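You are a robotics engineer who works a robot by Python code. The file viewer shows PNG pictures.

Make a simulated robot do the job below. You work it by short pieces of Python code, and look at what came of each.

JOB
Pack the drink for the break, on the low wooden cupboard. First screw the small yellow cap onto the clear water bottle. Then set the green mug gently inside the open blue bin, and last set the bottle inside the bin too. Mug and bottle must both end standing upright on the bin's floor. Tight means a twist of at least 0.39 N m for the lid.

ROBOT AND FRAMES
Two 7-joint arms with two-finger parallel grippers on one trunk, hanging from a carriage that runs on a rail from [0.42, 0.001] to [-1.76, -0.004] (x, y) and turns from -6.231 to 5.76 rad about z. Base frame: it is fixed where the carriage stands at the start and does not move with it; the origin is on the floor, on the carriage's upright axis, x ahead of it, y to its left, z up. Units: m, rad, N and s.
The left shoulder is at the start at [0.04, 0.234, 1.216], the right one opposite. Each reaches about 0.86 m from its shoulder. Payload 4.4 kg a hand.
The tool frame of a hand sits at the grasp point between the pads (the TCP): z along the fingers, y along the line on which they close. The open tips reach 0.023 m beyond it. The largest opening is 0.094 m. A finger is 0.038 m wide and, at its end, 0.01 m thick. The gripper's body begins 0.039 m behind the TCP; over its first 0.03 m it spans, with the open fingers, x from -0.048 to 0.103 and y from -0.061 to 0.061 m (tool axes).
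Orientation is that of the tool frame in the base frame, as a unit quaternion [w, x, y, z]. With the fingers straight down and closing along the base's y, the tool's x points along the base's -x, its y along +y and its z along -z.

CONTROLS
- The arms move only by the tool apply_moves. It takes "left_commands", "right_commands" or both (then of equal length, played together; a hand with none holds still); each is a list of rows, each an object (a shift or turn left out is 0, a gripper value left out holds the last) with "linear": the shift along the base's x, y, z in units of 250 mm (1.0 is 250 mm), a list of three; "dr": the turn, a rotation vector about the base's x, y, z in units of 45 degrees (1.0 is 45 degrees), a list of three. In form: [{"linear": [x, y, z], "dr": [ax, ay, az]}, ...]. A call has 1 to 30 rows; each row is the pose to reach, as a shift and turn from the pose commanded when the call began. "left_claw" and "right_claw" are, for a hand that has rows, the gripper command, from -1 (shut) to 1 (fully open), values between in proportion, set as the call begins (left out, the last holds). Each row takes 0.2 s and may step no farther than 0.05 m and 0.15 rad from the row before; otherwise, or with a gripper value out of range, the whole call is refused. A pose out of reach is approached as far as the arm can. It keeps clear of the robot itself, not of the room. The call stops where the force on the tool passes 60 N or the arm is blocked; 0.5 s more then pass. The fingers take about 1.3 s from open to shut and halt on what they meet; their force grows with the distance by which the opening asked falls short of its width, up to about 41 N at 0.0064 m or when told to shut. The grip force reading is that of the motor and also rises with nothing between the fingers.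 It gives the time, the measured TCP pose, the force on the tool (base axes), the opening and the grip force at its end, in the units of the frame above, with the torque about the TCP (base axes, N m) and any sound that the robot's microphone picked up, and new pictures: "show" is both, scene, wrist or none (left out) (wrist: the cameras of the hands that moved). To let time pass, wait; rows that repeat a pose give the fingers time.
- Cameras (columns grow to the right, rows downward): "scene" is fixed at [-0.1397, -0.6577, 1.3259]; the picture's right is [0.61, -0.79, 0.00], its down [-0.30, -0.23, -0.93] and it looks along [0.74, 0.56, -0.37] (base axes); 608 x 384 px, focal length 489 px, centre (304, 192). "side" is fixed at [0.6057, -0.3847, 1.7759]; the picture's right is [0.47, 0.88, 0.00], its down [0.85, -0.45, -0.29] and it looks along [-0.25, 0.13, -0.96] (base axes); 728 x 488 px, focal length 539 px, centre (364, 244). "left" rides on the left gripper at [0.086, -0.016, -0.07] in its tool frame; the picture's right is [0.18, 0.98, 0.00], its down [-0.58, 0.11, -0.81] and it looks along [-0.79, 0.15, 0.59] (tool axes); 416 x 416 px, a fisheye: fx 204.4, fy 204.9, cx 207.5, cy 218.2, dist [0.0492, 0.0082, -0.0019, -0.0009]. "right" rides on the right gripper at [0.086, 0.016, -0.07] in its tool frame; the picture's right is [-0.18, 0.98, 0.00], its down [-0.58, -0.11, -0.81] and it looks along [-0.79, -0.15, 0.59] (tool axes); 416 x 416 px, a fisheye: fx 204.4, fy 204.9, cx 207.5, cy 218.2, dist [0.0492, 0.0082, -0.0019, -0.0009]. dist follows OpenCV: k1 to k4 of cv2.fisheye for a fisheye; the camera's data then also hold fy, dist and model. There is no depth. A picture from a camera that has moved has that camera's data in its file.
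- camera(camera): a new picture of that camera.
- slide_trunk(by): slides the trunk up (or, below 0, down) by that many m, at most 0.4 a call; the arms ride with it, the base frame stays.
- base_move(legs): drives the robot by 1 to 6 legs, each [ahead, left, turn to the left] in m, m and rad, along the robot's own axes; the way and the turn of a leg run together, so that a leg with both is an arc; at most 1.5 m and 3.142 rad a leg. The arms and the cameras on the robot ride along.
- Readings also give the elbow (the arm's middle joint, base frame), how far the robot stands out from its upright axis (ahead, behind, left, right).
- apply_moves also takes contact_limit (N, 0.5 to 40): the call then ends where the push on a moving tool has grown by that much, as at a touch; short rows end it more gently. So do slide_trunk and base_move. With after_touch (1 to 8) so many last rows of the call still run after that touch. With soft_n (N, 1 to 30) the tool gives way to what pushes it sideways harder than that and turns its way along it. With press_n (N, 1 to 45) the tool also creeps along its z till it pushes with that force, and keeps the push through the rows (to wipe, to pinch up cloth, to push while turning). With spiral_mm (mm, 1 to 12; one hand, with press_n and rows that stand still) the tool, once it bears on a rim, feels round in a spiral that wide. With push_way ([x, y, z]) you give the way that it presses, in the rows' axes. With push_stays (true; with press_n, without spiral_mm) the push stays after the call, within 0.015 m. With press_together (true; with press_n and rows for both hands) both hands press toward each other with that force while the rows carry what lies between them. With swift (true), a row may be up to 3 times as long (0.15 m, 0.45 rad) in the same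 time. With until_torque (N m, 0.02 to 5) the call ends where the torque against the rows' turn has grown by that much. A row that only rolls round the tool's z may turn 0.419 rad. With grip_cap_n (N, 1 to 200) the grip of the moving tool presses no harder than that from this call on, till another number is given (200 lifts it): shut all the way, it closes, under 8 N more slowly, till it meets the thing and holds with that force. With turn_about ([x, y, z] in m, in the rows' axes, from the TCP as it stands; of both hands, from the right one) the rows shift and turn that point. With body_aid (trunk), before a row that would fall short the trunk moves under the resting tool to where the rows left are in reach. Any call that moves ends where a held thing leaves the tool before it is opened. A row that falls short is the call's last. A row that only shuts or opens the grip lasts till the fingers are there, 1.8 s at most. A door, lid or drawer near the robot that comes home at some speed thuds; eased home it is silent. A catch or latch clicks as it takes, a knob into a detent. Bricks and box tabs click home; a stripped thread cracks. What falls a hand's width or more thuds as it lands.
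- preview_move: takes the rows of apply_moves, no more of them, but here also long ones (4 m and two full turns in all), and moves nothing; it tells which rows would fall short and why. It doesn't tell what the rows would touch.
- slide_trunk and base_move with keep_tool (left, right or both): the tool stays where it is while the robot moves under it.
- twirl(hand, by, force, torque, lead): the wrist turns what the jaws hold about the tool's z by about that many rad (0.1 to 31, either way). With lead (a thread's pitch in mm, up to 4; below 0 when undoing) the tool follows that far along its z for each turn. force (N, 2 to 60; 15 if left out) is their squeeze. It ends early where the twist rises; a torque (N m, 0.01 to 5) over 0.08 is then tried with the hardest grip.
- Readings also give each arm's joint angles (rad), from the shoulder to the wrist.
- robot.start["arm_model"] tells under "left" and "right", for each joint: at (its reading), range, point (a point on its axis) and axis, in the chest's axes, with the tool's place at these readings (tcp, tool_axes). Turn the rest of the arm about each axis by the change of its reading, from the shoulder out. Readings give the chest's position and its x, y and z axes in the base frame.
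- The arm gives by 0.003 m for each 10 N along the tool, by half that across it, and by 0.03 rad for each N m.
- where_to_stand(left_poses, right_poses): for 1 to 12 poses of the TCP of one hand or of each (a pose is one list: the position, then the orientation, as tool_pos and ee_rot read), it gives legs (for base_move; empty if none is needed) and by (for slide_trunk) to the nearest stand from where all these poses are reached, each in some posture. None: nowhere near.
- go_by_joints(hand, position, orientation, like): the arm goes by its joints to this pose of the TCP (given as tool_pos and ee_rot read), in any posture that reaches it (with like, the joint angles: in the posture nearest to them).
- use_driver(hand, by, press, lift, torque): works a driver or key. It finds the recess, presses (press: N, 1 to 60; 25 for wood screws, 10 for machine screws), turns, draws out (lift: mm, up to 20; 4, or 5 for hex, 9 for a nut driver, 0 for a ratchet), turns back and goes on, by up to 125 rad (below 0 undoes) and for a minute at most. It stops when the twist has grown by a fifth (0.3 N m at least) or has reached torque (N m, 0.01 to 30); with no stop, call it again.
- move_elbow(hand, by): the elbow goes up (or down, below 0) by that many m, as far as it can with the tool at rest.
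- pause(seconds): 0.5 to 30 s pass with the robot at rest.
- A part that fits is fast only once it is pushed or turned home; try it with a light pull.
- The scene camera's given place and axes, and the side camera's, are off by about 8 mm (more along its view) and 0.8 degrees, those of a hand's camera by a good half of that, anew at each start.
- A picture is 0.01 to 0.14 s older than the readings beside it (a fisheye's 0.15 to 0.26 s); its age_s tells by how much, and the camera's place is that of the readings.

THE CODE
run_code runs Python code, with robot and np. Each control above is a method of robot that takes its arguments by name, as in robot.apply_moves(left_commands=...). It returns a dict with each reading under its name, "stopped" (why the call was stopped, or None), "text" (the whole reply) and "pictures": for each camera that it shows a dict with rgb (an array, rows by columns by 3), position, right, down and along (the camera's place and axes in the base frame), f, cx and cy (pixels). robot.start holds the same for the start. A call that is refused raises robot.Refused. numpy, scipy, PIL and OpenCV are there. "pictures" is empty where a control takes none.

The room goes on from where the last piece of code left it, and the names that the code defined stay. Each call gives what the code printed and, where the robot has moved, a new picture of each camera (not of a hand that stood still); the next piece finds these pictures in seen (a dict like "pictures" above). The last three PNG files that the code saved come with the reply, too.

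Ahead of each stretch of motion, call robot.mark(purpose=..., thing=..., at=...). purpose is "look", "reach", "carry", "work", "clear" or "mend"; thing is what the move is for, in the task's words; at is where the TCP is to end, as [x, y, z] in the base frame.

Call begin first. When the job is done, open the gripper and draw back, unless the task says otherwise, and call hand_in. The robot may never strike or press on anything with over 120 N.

Request:
begin()

```text
The code runs in /workdir/runs/start0.
time_s: 0.0
left_tool_pos: [0.4468, -0.035, 1.2122]
left_ee_rot: [0.0, -0.001, 1.0, 0.0]
left_force: [-0.6, -0.6, -0.4]
left_torque: [-0.01, -0.02, 0.0]
left_finger_gap: 0.0941
left_grip_force: 0.2
left_joint angles: [1.585, 0.138, -1.129, 1.684, 1.641, -2.011, 1.567]
left_elbow: [0.4118, 0.2564, 1.2333]
right_tool_pos: [0.2877, -0.4232, 1.1905]
right_ee_rot: [0.0, 0.0, 1.0, 0.001]
right_force: [-0.3, 0.4, -0.4]
right_torque: [0.0, 0.01, 0.0]
right_finger_gap: 0.094
right_grip_force: 0.2
right_joint angles: [0.384, 2.143, -0.258, 2.318, 2.084, -1.349, 0.503]
right_elbow: [-0.0039, -0.5531, 1.4092]
trunk travel left (down, up): [-0.353, 0.417]
robot x, y, heading: [0.0012, 0.0003, 0.001]
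stands out: [0.501, 0.094, 0.325, 0.637]
chest position: [0.0005, 0.0002, 1.2156]
chest axes: [[1.0, 0.0, 0.0], [0.0, 1.0, 0.0], [0.0, 0.0, 1.0]]
at 0 s; pictures: scene, right, left, side
```

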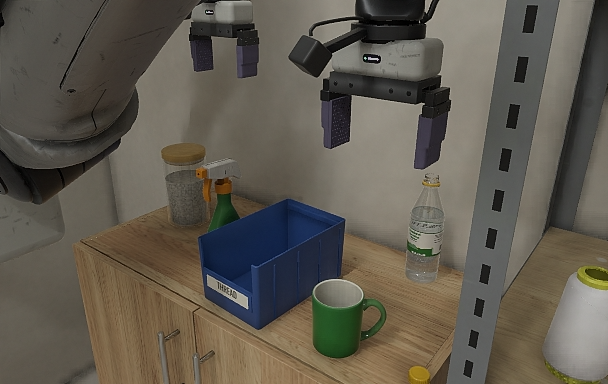

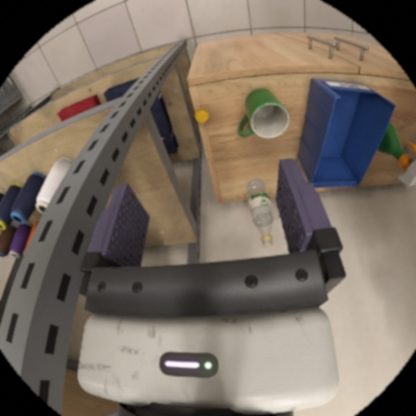

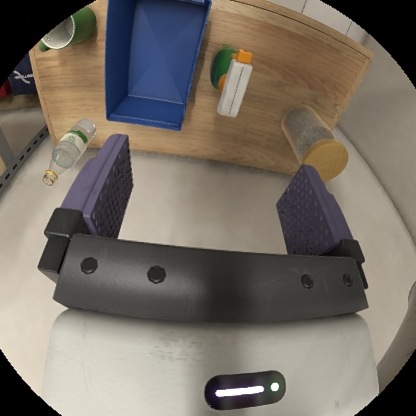

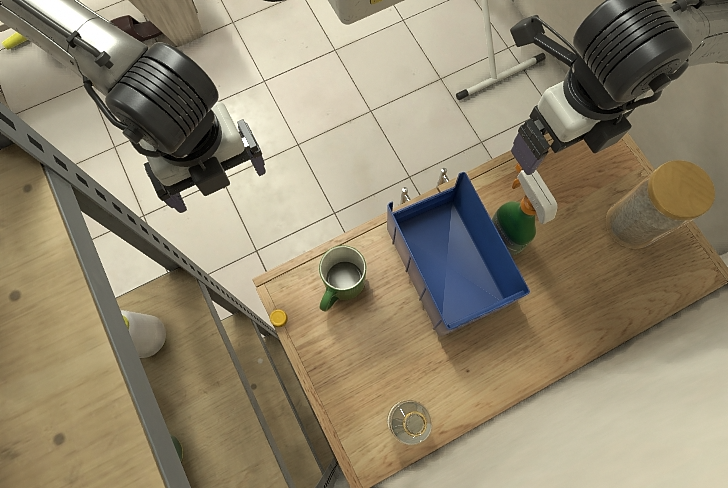

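```python
import cv2, json
from PIL import Image
S=robot.start
print(S.keys())
for k,p in S['pictures'].items():
    print(k,{a:(b if a!='rgb' else b.shape) for a,b in p.items()})
print(json.dumps(S['arm_model'],default=lambda o:np.array(o).tolist()))
def save(p,name,box=None,s=3):
    im=p['rgb']
    if box: im=im[box[1]:box[3],box[0]:box[2]]
    im=cv2.resize(np.ascontiguousarray(im),None,fx=s,fy=s,interpolation=cv2.INTER_CUBIC)
    Image.fromarray(im).save(name)
P=S['pictures']
save(P['scene'],'a.png',None,2.5);save(P['side'],'b.png',None,2);save(P['right'],'c.png',None,3)
```

```text
dict_keys(['stopped', 'text', 'time_s', 'left_tool_pos', 'left_ee_rot', 'left_force', 'left_torque', 'left_finger_gap', 'left_grip_force', 'left_joint angles', 'left_elbow', 'right_tool_pos', 'right_ee_rot', 'right_force', 'right_torque', 'right_finger_gap', 'right_grip_force', 'right_joint angles', 'right_elbow', 'trunk travel left (down, up)', 'robot x, y, heading', 'stands out', 'chest position', 'chest axes', 'pictures', 'arm_model'])
scene {'position': array([-0.1397, -0.6577,  1.3259]), 'right': array([ 0.6076, -0.7942,  0.    ]), 'down': array([-0.2961, -0.2265, -0.9279]), 'along': array([ 0.737 ,  0.5638, -0.3728]), 'f': 489.4, 'cx': 304.0, 'cy': 192.0, 'age_s': 0.086, 'rgb': (384, 608, 3)}
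right {'position': array([ 0.2035, -0.4087,  1.2598]), 'right': array([ 0.1841,  0.9829, -0.0011]), 'down': array([ 0.5824, -0.1081,  0.8057]), 'along': array([ 0.7918, -0.149 , -0.5923]), 'f': 204.4, 'cx': 207.5, 'cy': 218.2, 'fy': 204.9, 'dist': array([ 0.0492,  0.0082, -0.0019, -0.0009]), 'model': 'fisheye', 'age_s': 0.242, 'rgb': (416, 416, 3)}
left {'position': array([ 0.3618, -0.0514,  1.2821]), 'right': array([-0.1847,  0.9828,  0.0012]), 'down': array([0.5815, 0.1083, 0.8063]), 'along': array([ 0.7923,  0.1496, -0.5915]), 'f': 204.4, 'cx': 207.5, 'cy': 218.2, 'fy': 204.9, 'dist': array([ 0.0492,  0.0082, -0.0019, -0.0009]), 'model': 'fisheye', 'age_s': 0.242, 'rgb': (416, 416, 3)}
side {'position': array([ 0.6057, -0.3847,  1.7759]), 'right': array([0.4662, 0.8847, 0.    ]), 'down': array([ 0.8472, -0.4464, -0.2881]), 'along': array([-0.2549,  0.1343, -0.9576]), 'f': 538.7, 'cx': 364.0, 'cy': 244.0, 'age_s': 0.105, 'rgb': (488, 728, 3)}
{"left": {"at": [1.58528, 0.13823, -1.12923, 1.68459, 1.64113, -2.0101, 1.56643], "range": [[-1.15192, 2.96706], [-0.40143, 2.56563], [-2.56563, 2.56563], [0.03491, 2.51327], [-2.86234, 2.86234], [-2.00713, 2.00713], [-3.00197, 3.00197]], "point": [[0.04, 0.1614, 0.0], [0.04, 0.2344, 0.0], [0.1513, 0.2498, 0.0016], [0.4146, 0.2579, 0.0188], [0.4463, 0.1647, 0.065], [0.4474, -0.0357, 0.159], [0.4474, -0.0356, 0.104]], "axis": [[0.0, -1.0, 0.0], [-0.0145, 0.0, 0.9999], [-0.9904, -0.1377, -0.0144], [0.072, -0.4233, -0.9031], [-0.0051, 0.9053, -0.4247], [-1.0, -0.0053, 0.0007], [0.0007, -0.0006, 1.0]], "slides": [false, false, false, false, false, false, false], "tcp": [0.4473, -0.0356, -0.003], "tool_axes": [[-1.0, -0.001, 0.0007], [-0.001, 1.0, 0.0006], [-0.0007, 0.0006, -1.0]]}, "right": {"at": [0.38467, 2.14274, -0.25744, 2.3178,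 2.08445, -1.34896, 0.50318], "range": [[-1.15192, 2.96706], [-0.40143, 2.56563], [-2.56563, 2.56563], [0.03491, 2.51327], [-2.86234, 2.86234], [-2.00713, 2.00713], [-3.00197, 3.00197]], "point": [[0.04, -0.1614, 0.0], [0.04, -0.2343, 0.0], [0.0172, -0.3288, 0.0564], [-0.0055, -0.5536, 0.193], [0.0996, -0.5268, 0.1851], [0.2888, -0.4227, 0.1363], [0.2888, -0.4228, 0.0813]], "axis": [[0.0, -1.0, 0.0], [-0.9269, 0.0, -0.3752], [-0.2031, -0.8409, 0.5017], [-0.069, 0.5234, 0.8493], [0.8546, 0.4702, -0.2203], [0.4822, -0.8761, 0.0005], [0.0, -0.0005, -1.0]], "slides": [false, false, false, false, false, false, false], "tcp": [0.2888, -0.4228, -0.0257], "tool_axes": [[-1.0, 0.0001, 0.0], [0.0001, 1.0, -0.0005], [0.0, -0.0005, -1.0]]}}
at 0 s; pictures: a.png, b.png, c.png
```

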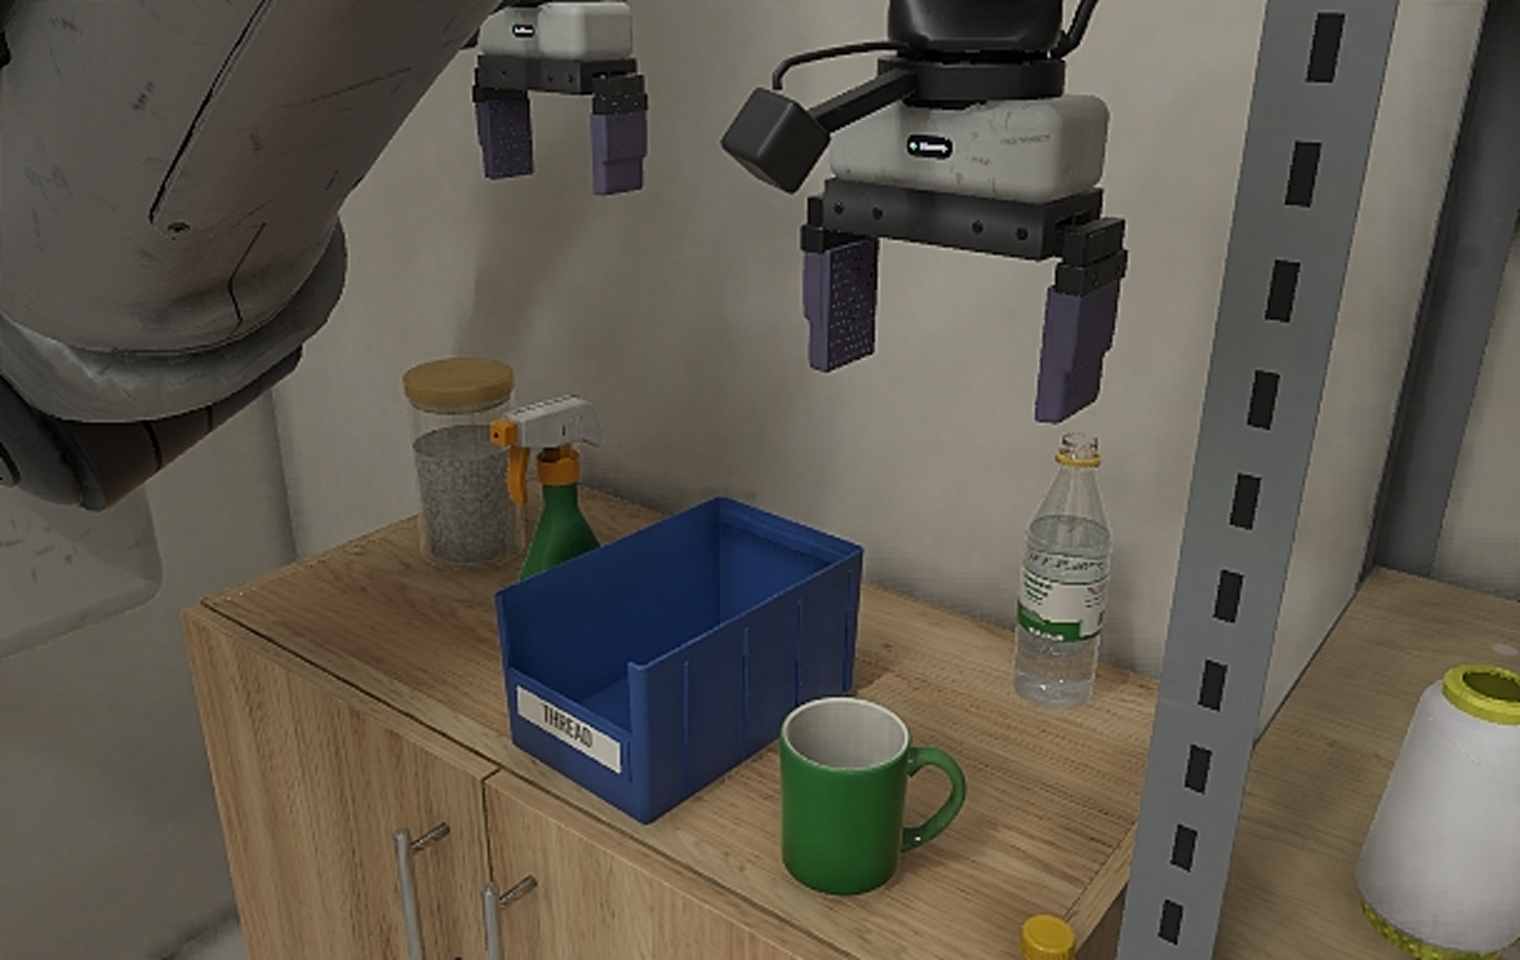

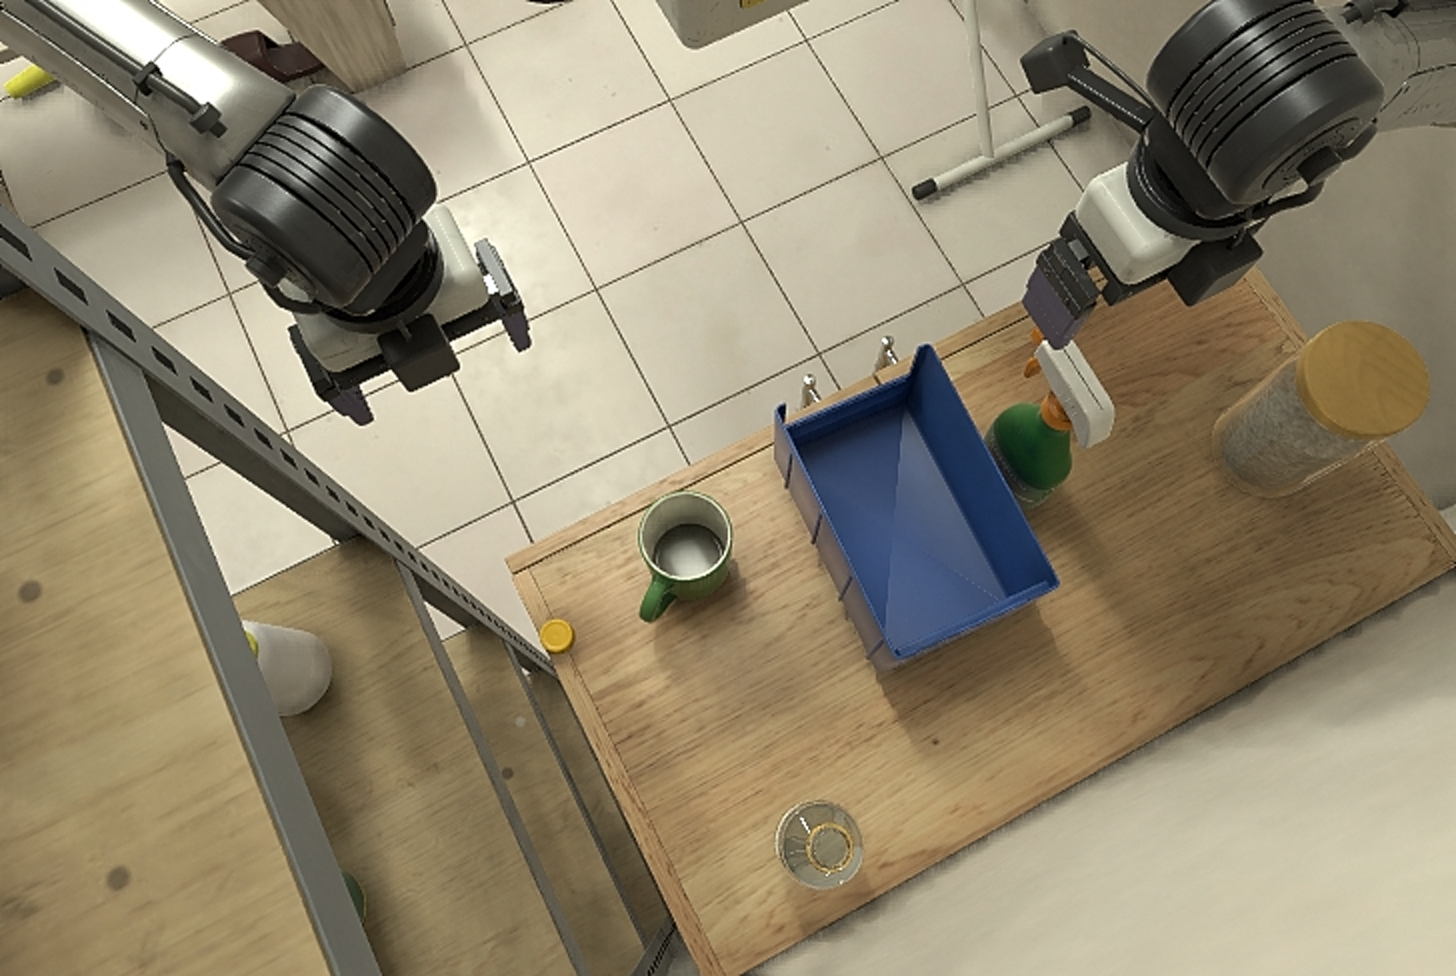

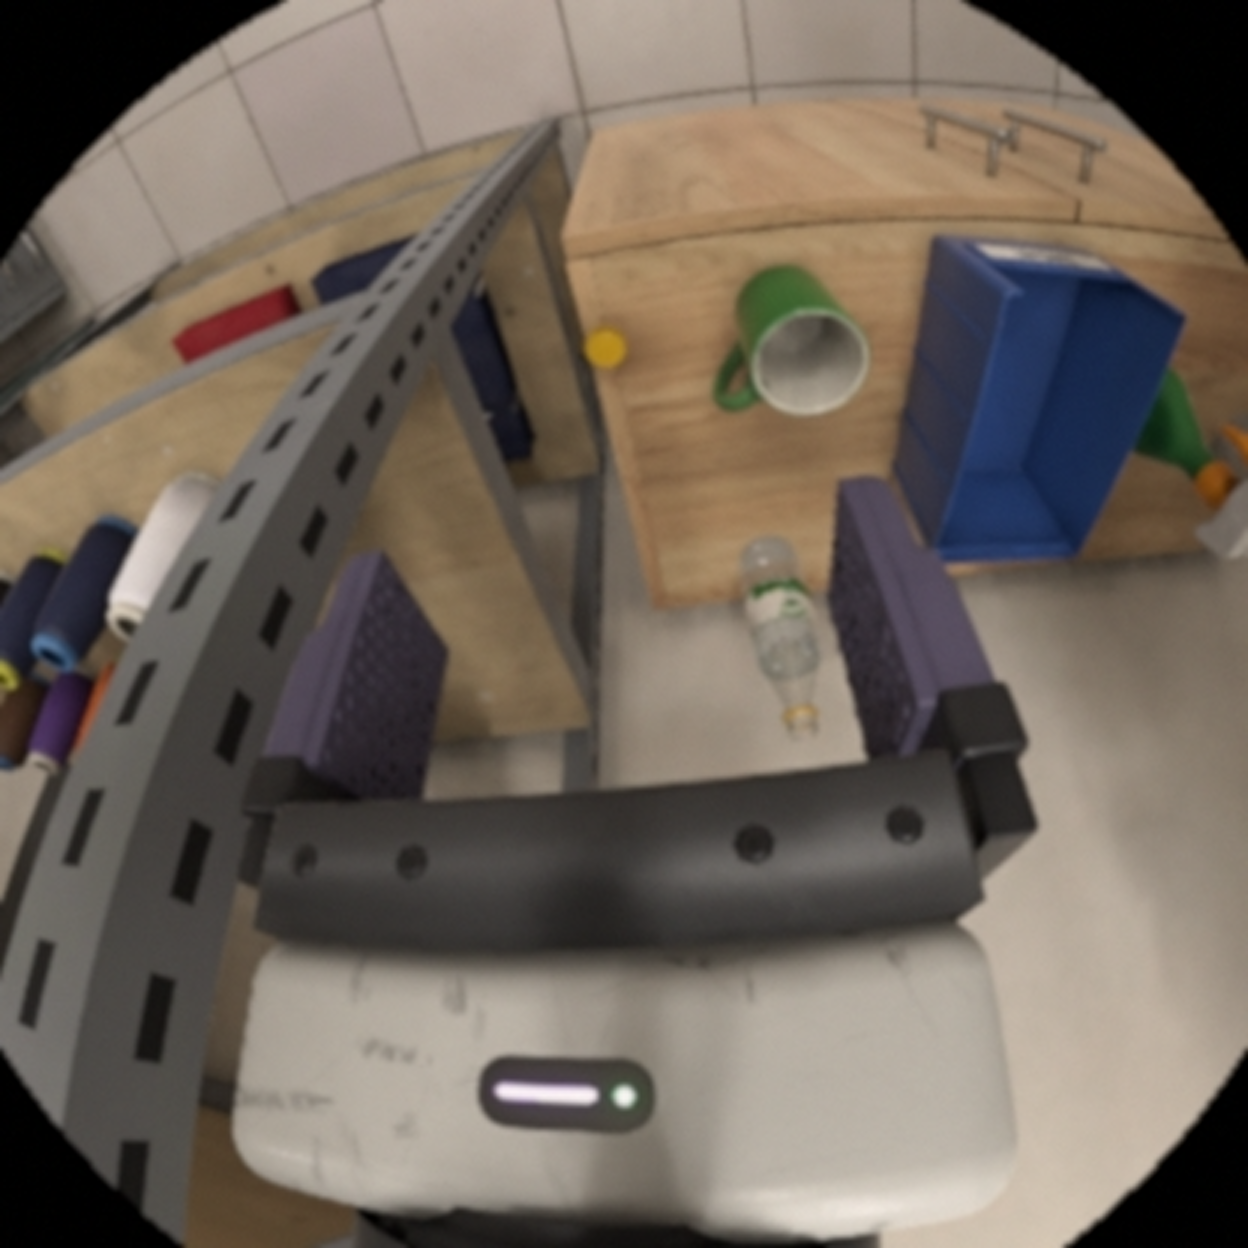

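```python
from scipy.spatial.transform import Rotation as Rot
from scipy.optimize import least_squares
def ray(p,u,v):
    if p.get('model')=='fisheye':
        K=np.array([[p['f'],0,p['cx']],[0,p['fy'],p['cy']],[0,0,1.]])
        a=(u-p['cx'])/p['f']; b=(v-p['cy'])/p['fy']; td=np.hypot(a,b); k=p['dist']; t=td
        for i in range(30):
            t=t-(t*(1+k[0]*t**2+k[1]*t**4+k[2]*t**6+k[3]*t**8)-td)/(1+3*k[0]*t**2+5*k[1]*t**4+7*k[2]*t**6+9*k[3]*t**8)
        d=np.array([np.sin(t)*a/max(td,1e-9),np.sin(t)*b/max(td,1e-9),np.cos(t)])
    else:
        d=np.array([(u-p['cx'])/p['f'],(v-p['cy'])/p['f'],1.])
    w=d[0]*np.array(p['right'])+d[1]*np.array(p['down'])+d[2]*np.array(p['along'])
    return np.array(p['position']),w/np.linalg.norm(w)
def proj(p,X):
    X=np.atleast_2d(np.array(X,float))-np.array(p['position'])
    x=X@np.array(p['right']);y=X@np.array(p['down']);z=X@np.array(p['along'])
    if p.get('model')=='fisheye':
        r=np.hypot(x,y);t=np.arctan2(r,z);k=p['dist'];td=t*(1+k[0]*t**2+k[1]*t**4+k[2]*t**6+k[3]*t**8)
        o=np.c_[p['cx']+p['f']*td*x/r,p['cy']+p['fy']*td*y/r]
    else: o=np.c_[p['cx']+p['f']*x/z,p['cy']+p['f']*y/z]
    return o if len(o)>1 else o[0]
def tri(*obs):
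    A=np.zeros((3,3));b=np.zeros(3);R=[]
    for p,u,v in obs:
        o,d=ray(p,u,v);M=np.eye(3)-np.outer(d,d);A+=M;b+=M@o;R.append((M,o))
    X=np.linalg.solve(A,b)
    return X.round(4),[round(float(np.linalg.norm(M@(X-o))),4) for M,o in R]
def onz(p,u,v,z):
    o,d=ray(p,u,v);return (o+d*(z-o[2])/d[2]).round(4)
def crop(p,box,s=6,step=10,marks=None):
    im=np.ascontiguousarray(p['rgb'][box[1]:box[3],box[0]:box[2]])
    im=cv2.resize(im,None,fx=s,fy=s,interpolation=cv2.INTER_CUBIC)
    for u in range((box[0]+step-1)//step*step,box[2],step):
        x=int((u-box[0]+.5)*s);cv2.line(im,(x,0),(x,7),(255,0,0),1);cv2.putText(im,str(u),(x-10,18),0,0.35,(255,0,0),1)
    for v in range((box[1]+step-1)//step*step,box[3],step):
        y=int((v-box[1]+.5)*s);cv2.line(im,(0,y),(7,y),(255,0,0),1);cv2.putText(im,str(v),(8,y+3),0,0.35,(255,0,0),1)
    if marks is not None:
        for u,v in np.atleast_2d(proj(p,marks)):
            cv2.circle(im,(int((u-box[0]+.5)*s),int((v-box[1]+.5)*s)),1,(255,0,255),-1)
    return im
def show(name,*ims):
    h=max(i.shape[0] for i in ims)
    Image.fromarray(np.hstack([np.pad(i,((0,h-i.shape[0]),(0,4),(0,0))) for i in ims])).save(name)
sc,sd,rt,lf=P['scene'],P['side'],P['right'],P['left']
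show('a.png',crop(sc,(390,160,460,295),7),crop(sd,(375,390,445,460),7),crop(lf,(30,110,110,195),7))
show('b.png',crop(sc,(295,265,445,384),6),crop(sd,(245,235,380,340),6))
show('c.png',crop(rt,(180,70,300,255),6),crop(lf,(20,0,220,140),4))
print('cap',tri((sc,419,372),(sd,278.5,317.5),(rt,201.5,116)))
print('bottle top',tri((sc,431.5,176),(sd,415,424),(rt,266.5,243),(lf,48,180)))
print('mug rim',tri((sc,338,293),(sd,342.5,267.5),(rt,269.5,120.5)))
print('bin corners',tri((sc,344,219),(sd,447,329),(rt,311,185),(lf,108,118)),tri((sc,288.5,199),(sd,528,292),(rt,359,185),(lf,181,129)),tri((sc,199,238),(sd,463,173),(rt,394,106)),tri((sc,254,267),(sd,390,203),(rt,336,97)))
print('cupboard corner',tri((sd,254,279),(rt,188,80)))
```

```text
cap (array([ 0.402 , -0.4535,  0.8263]), [0.0024, 0.005, 0.0069])
bottle top (array([ 0.6567, -0.338 ,  1.0173]), [0.0069, 0.0031, 0.0069, 0.0074])
mug rim (array([ 0.3937, -0.3184,  0.9068]), [0.0034, 0.005, 0.0082])
bin corners (array([ 0.5617, -0.2152,  0.9293]), [0.0097, 0.0023, 0.0074, 0.0095]) (array([ 0.5727, -0.0714,  0.9306]), [0.0088, 0.0009, 0.009, 0.0116]) (array([ 0.3503, -0.0622,  0.9337]), [0.0073, 0.0034, 0.0106]) (array([ 0.3394, -0.1999,  0.9323]), [0.006, 0.0053, 0.0112])
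cupboard corner (array([ 0.3176, -0.4642,  0.8255]), [0.0062, 0.0062])
at 0 s; pictures: a.png, b.png, c.png
```

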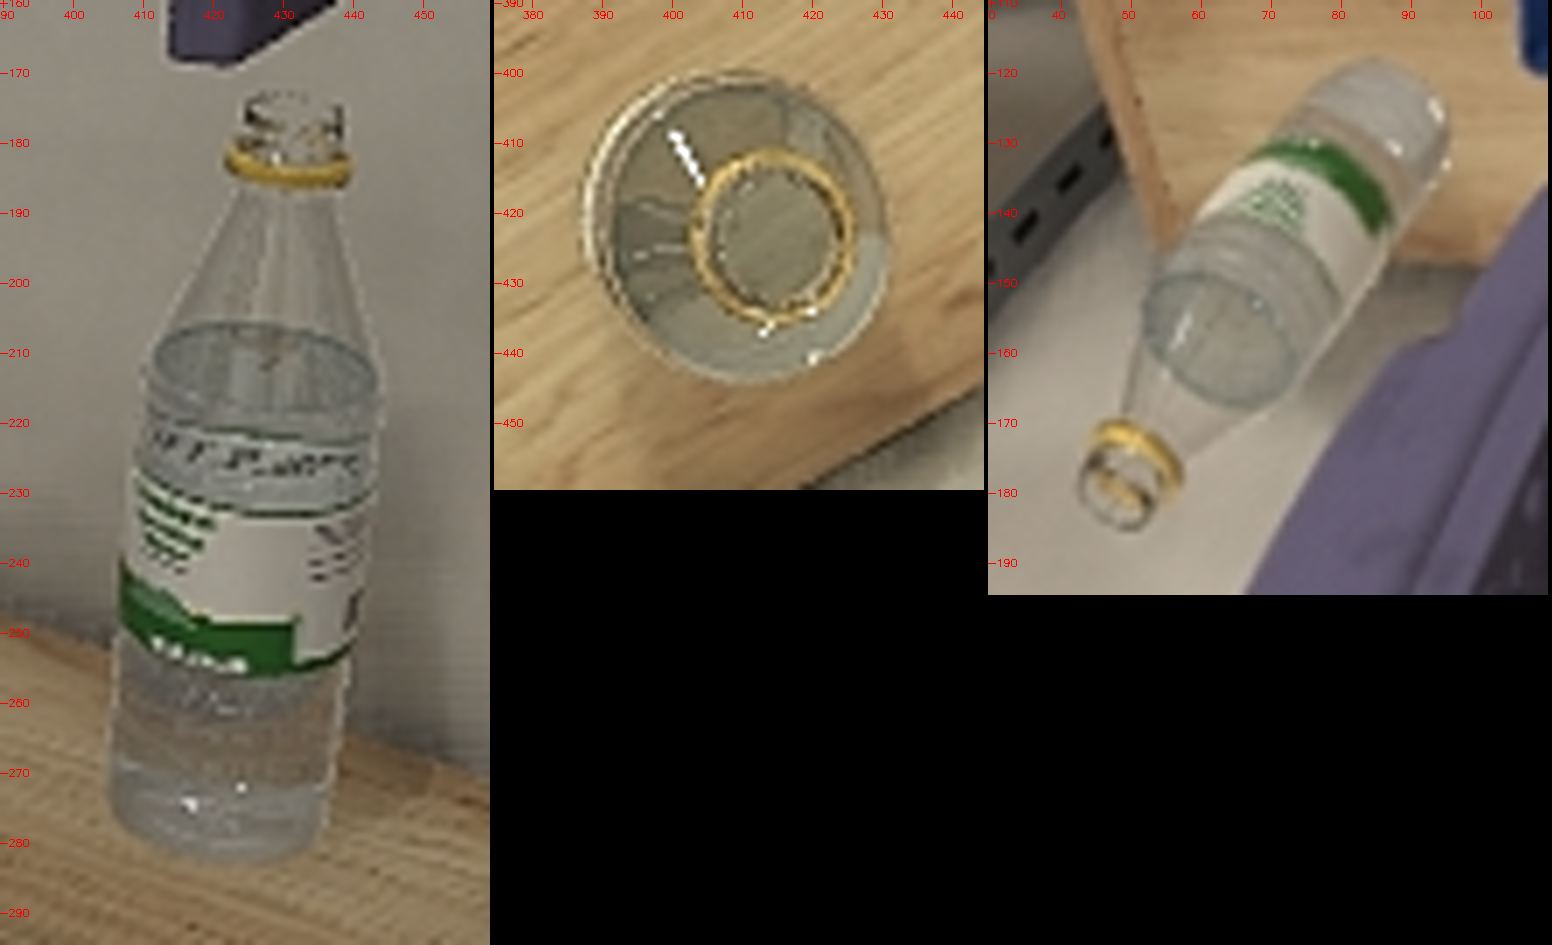

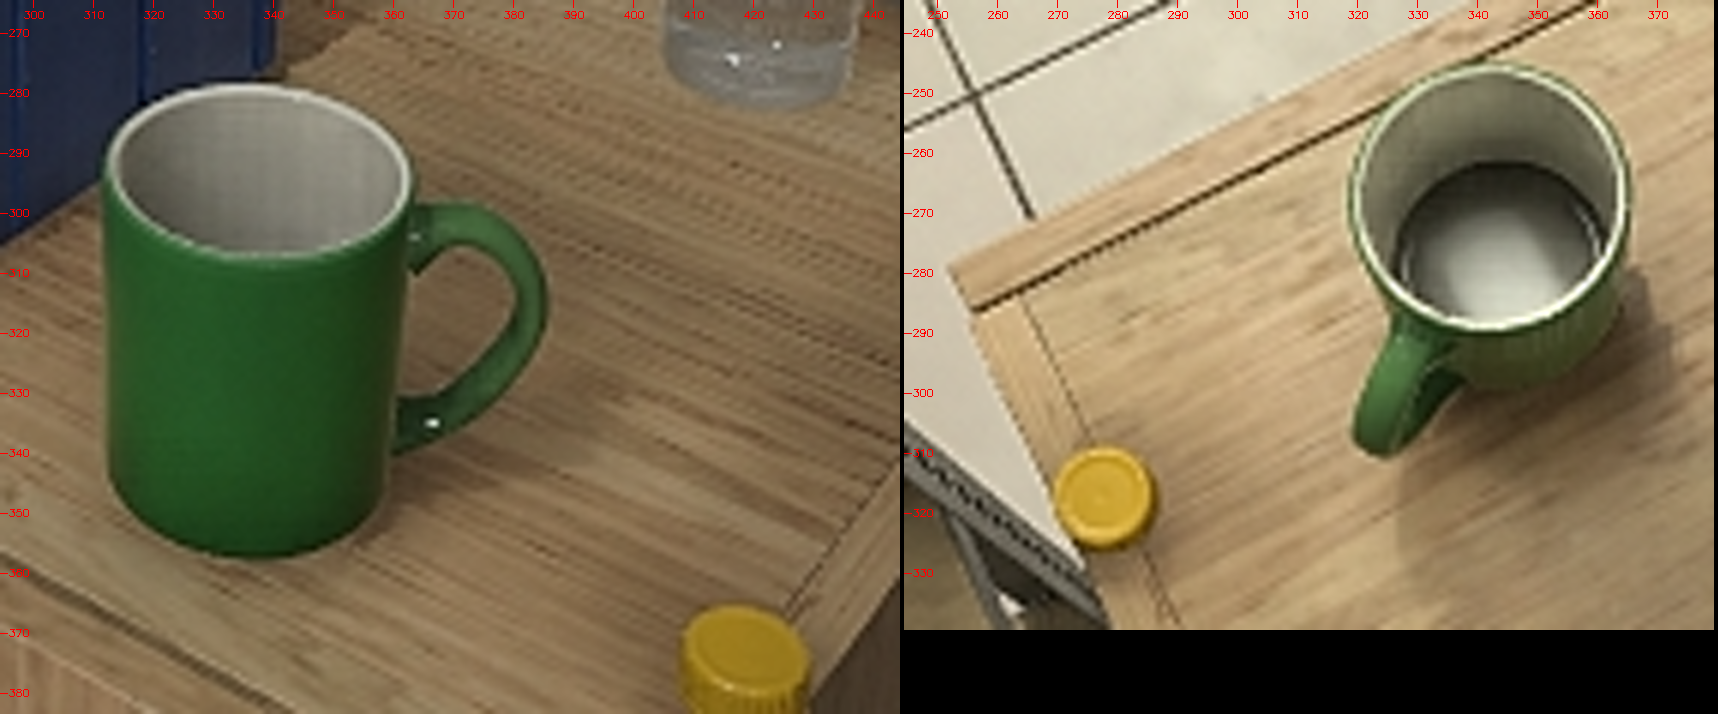

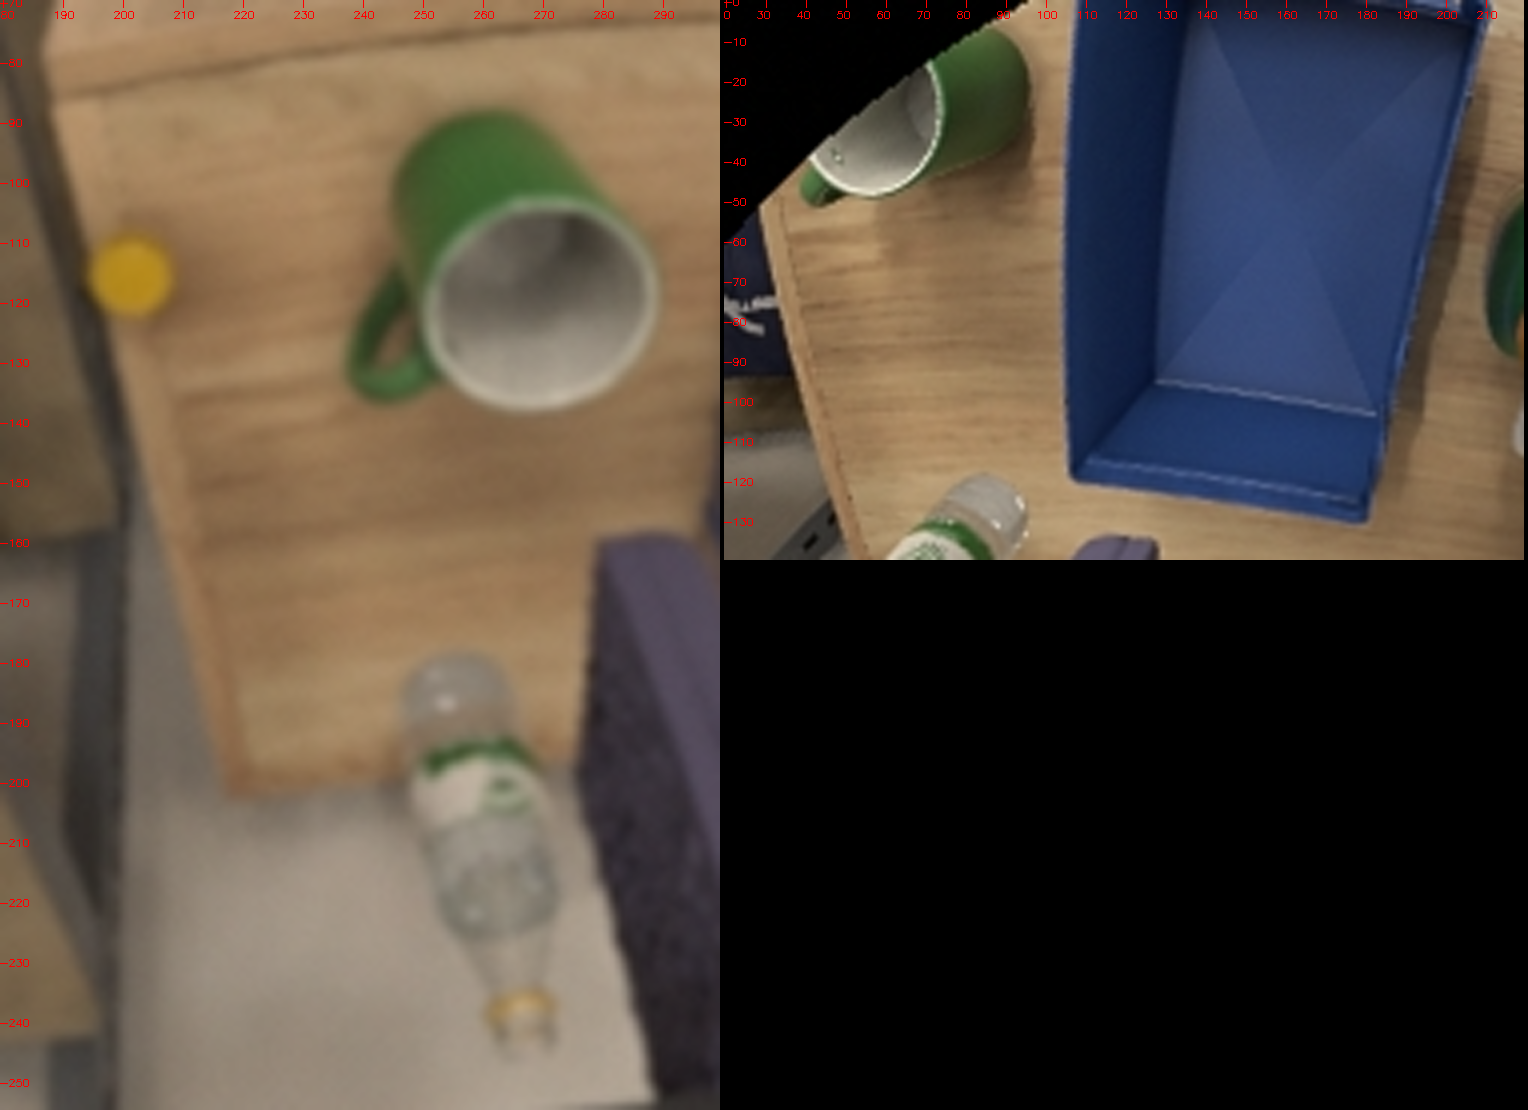

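```python
show('a.png',crop(sc,(185,150,355,335),5),crop(sd,(380,160,565,345),5))
show('b.png',crop(sc,(280,0,465,175),5),crop(sd,(95,35,275,220),5))
show('c.png',crop(sd,(500,0,700,180),4),crop(sc,(175,0,275,90),5),crop(rt,(290,25,416,200),4))
```

```text
at 0 s; pictures: a.png, b.png, c.png
```

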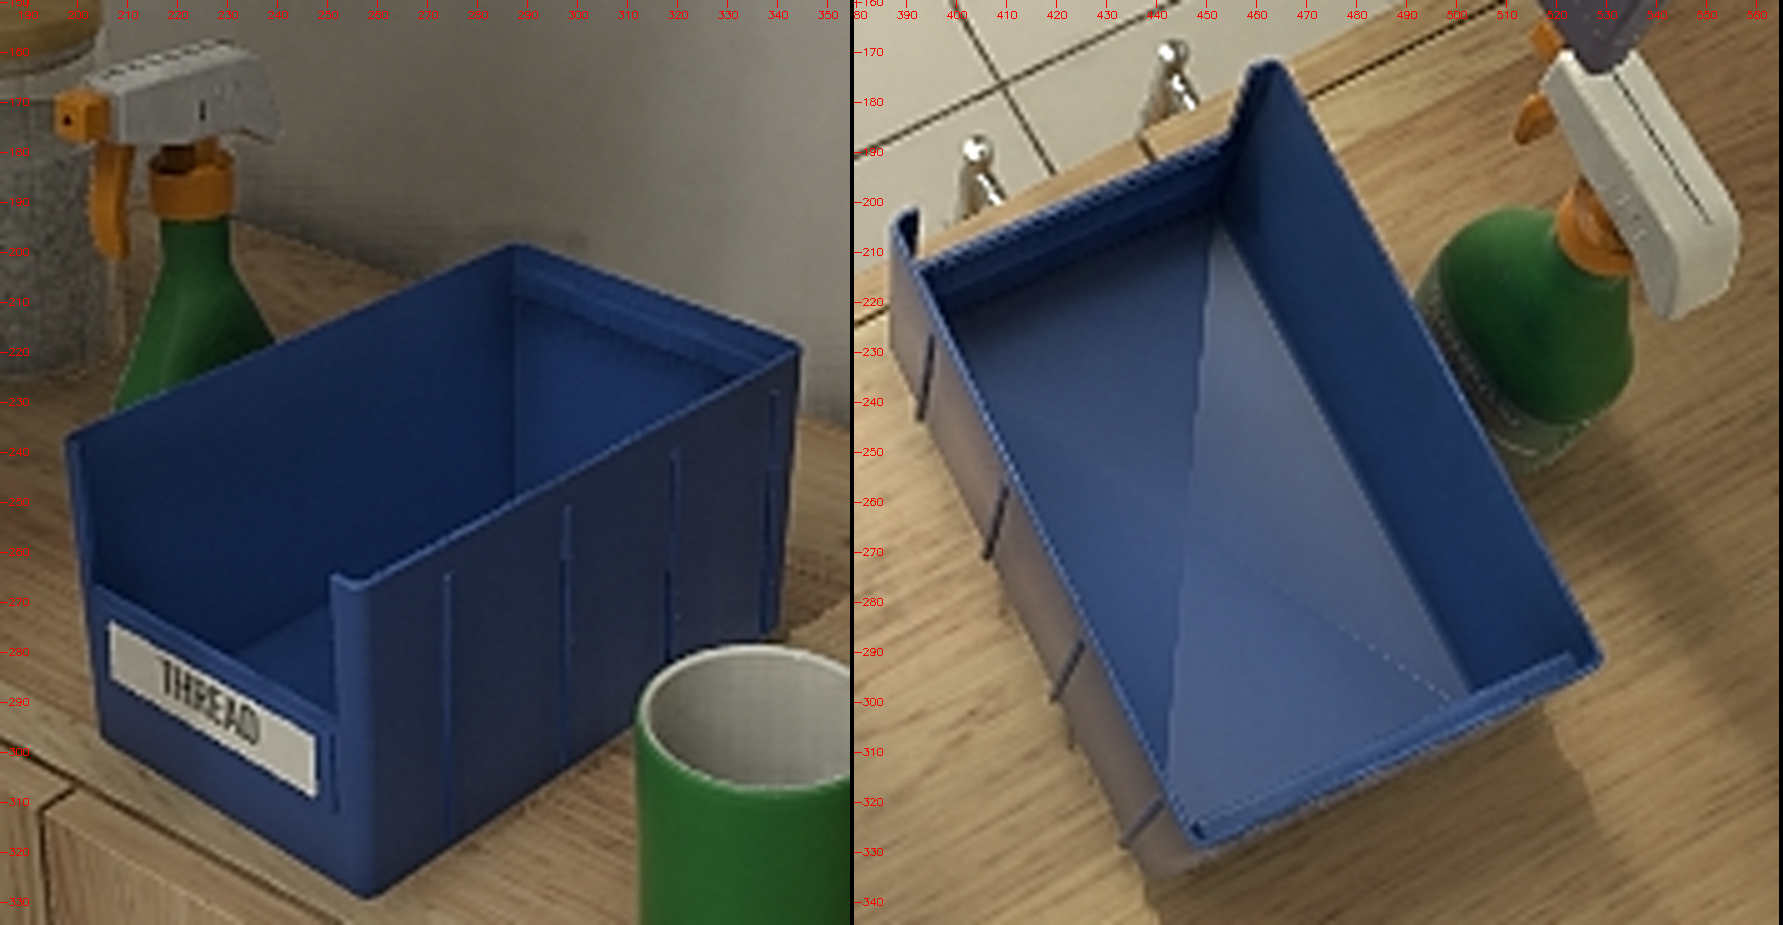

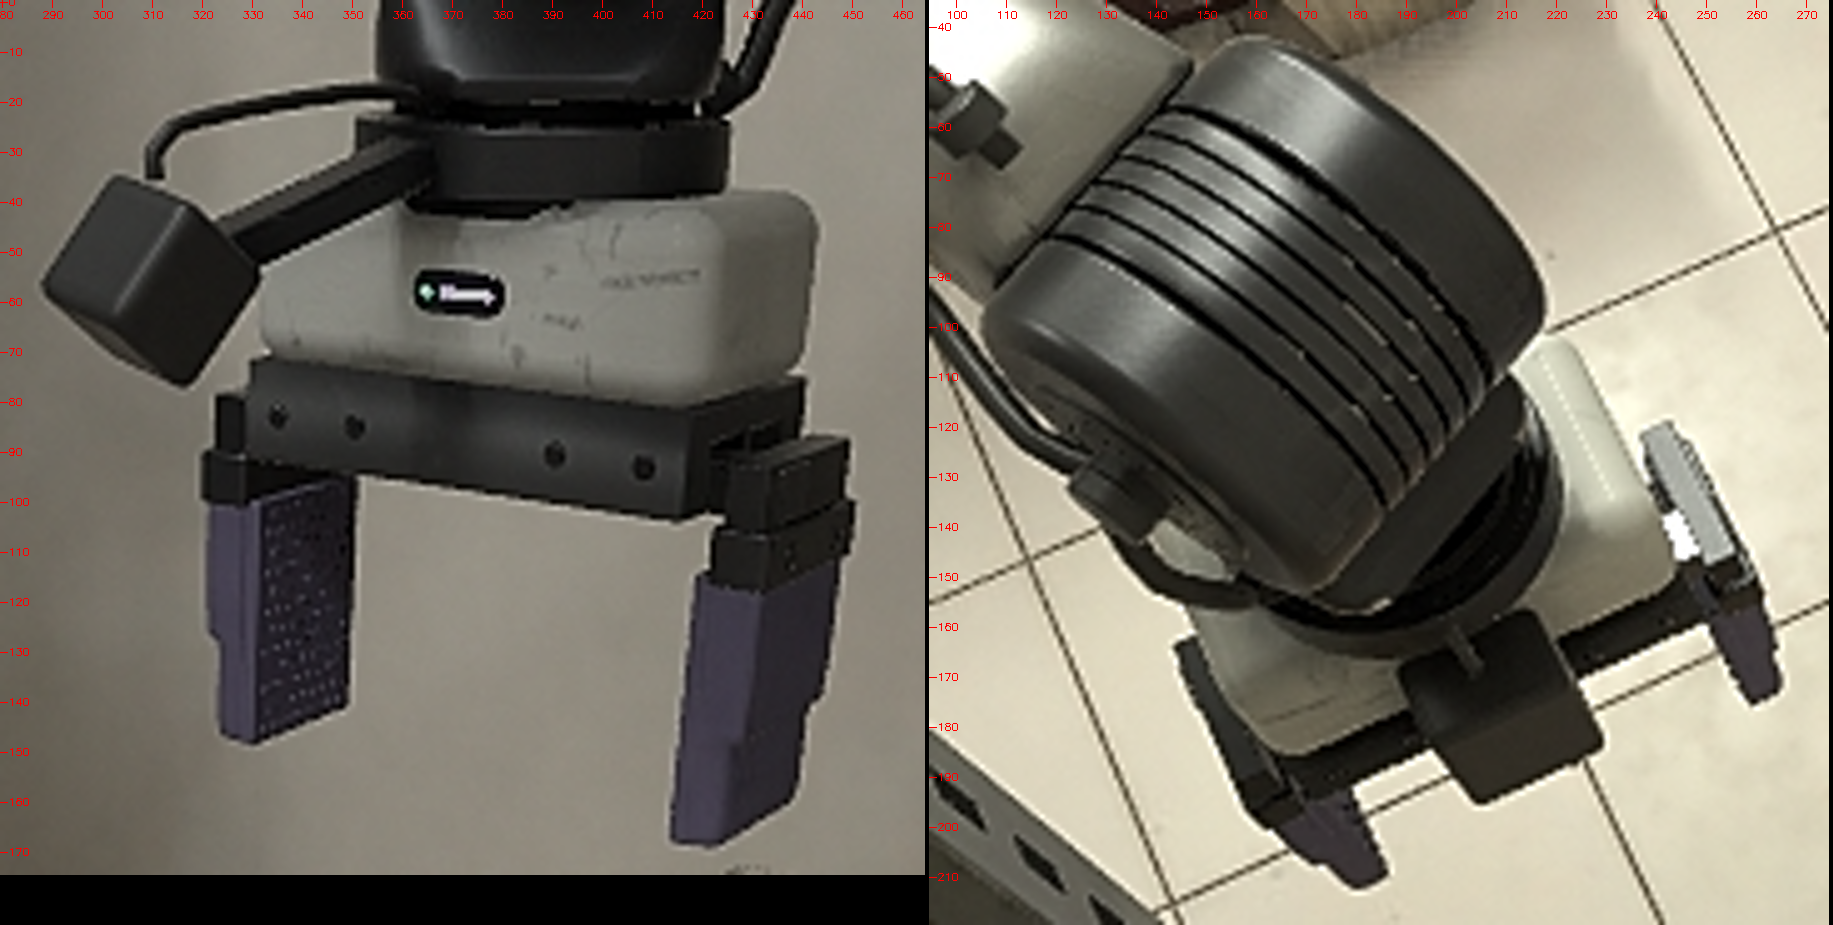

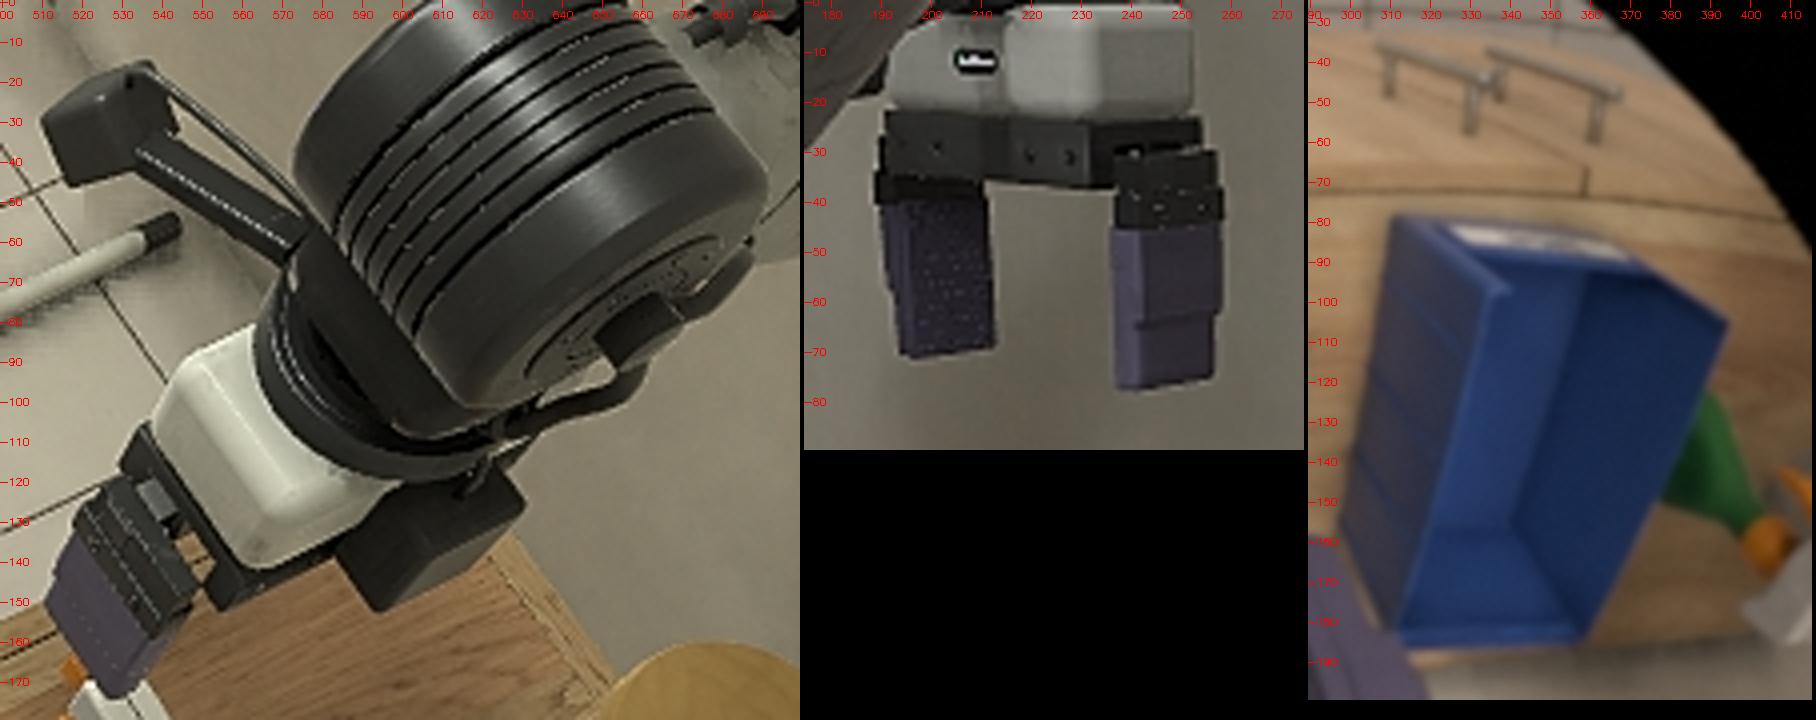

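```python
show('a.png',crop(lf,(20,0,400,260),4))
show('b.png',crop(rt,(0,20,330,300),4))
show('c.png',crop(sc,(420,0,608,384),3,20),crop(sd,(0,100,400,488),3,20))
```

```text
at 0 s; pictures: a.png, b.png, c.png
```

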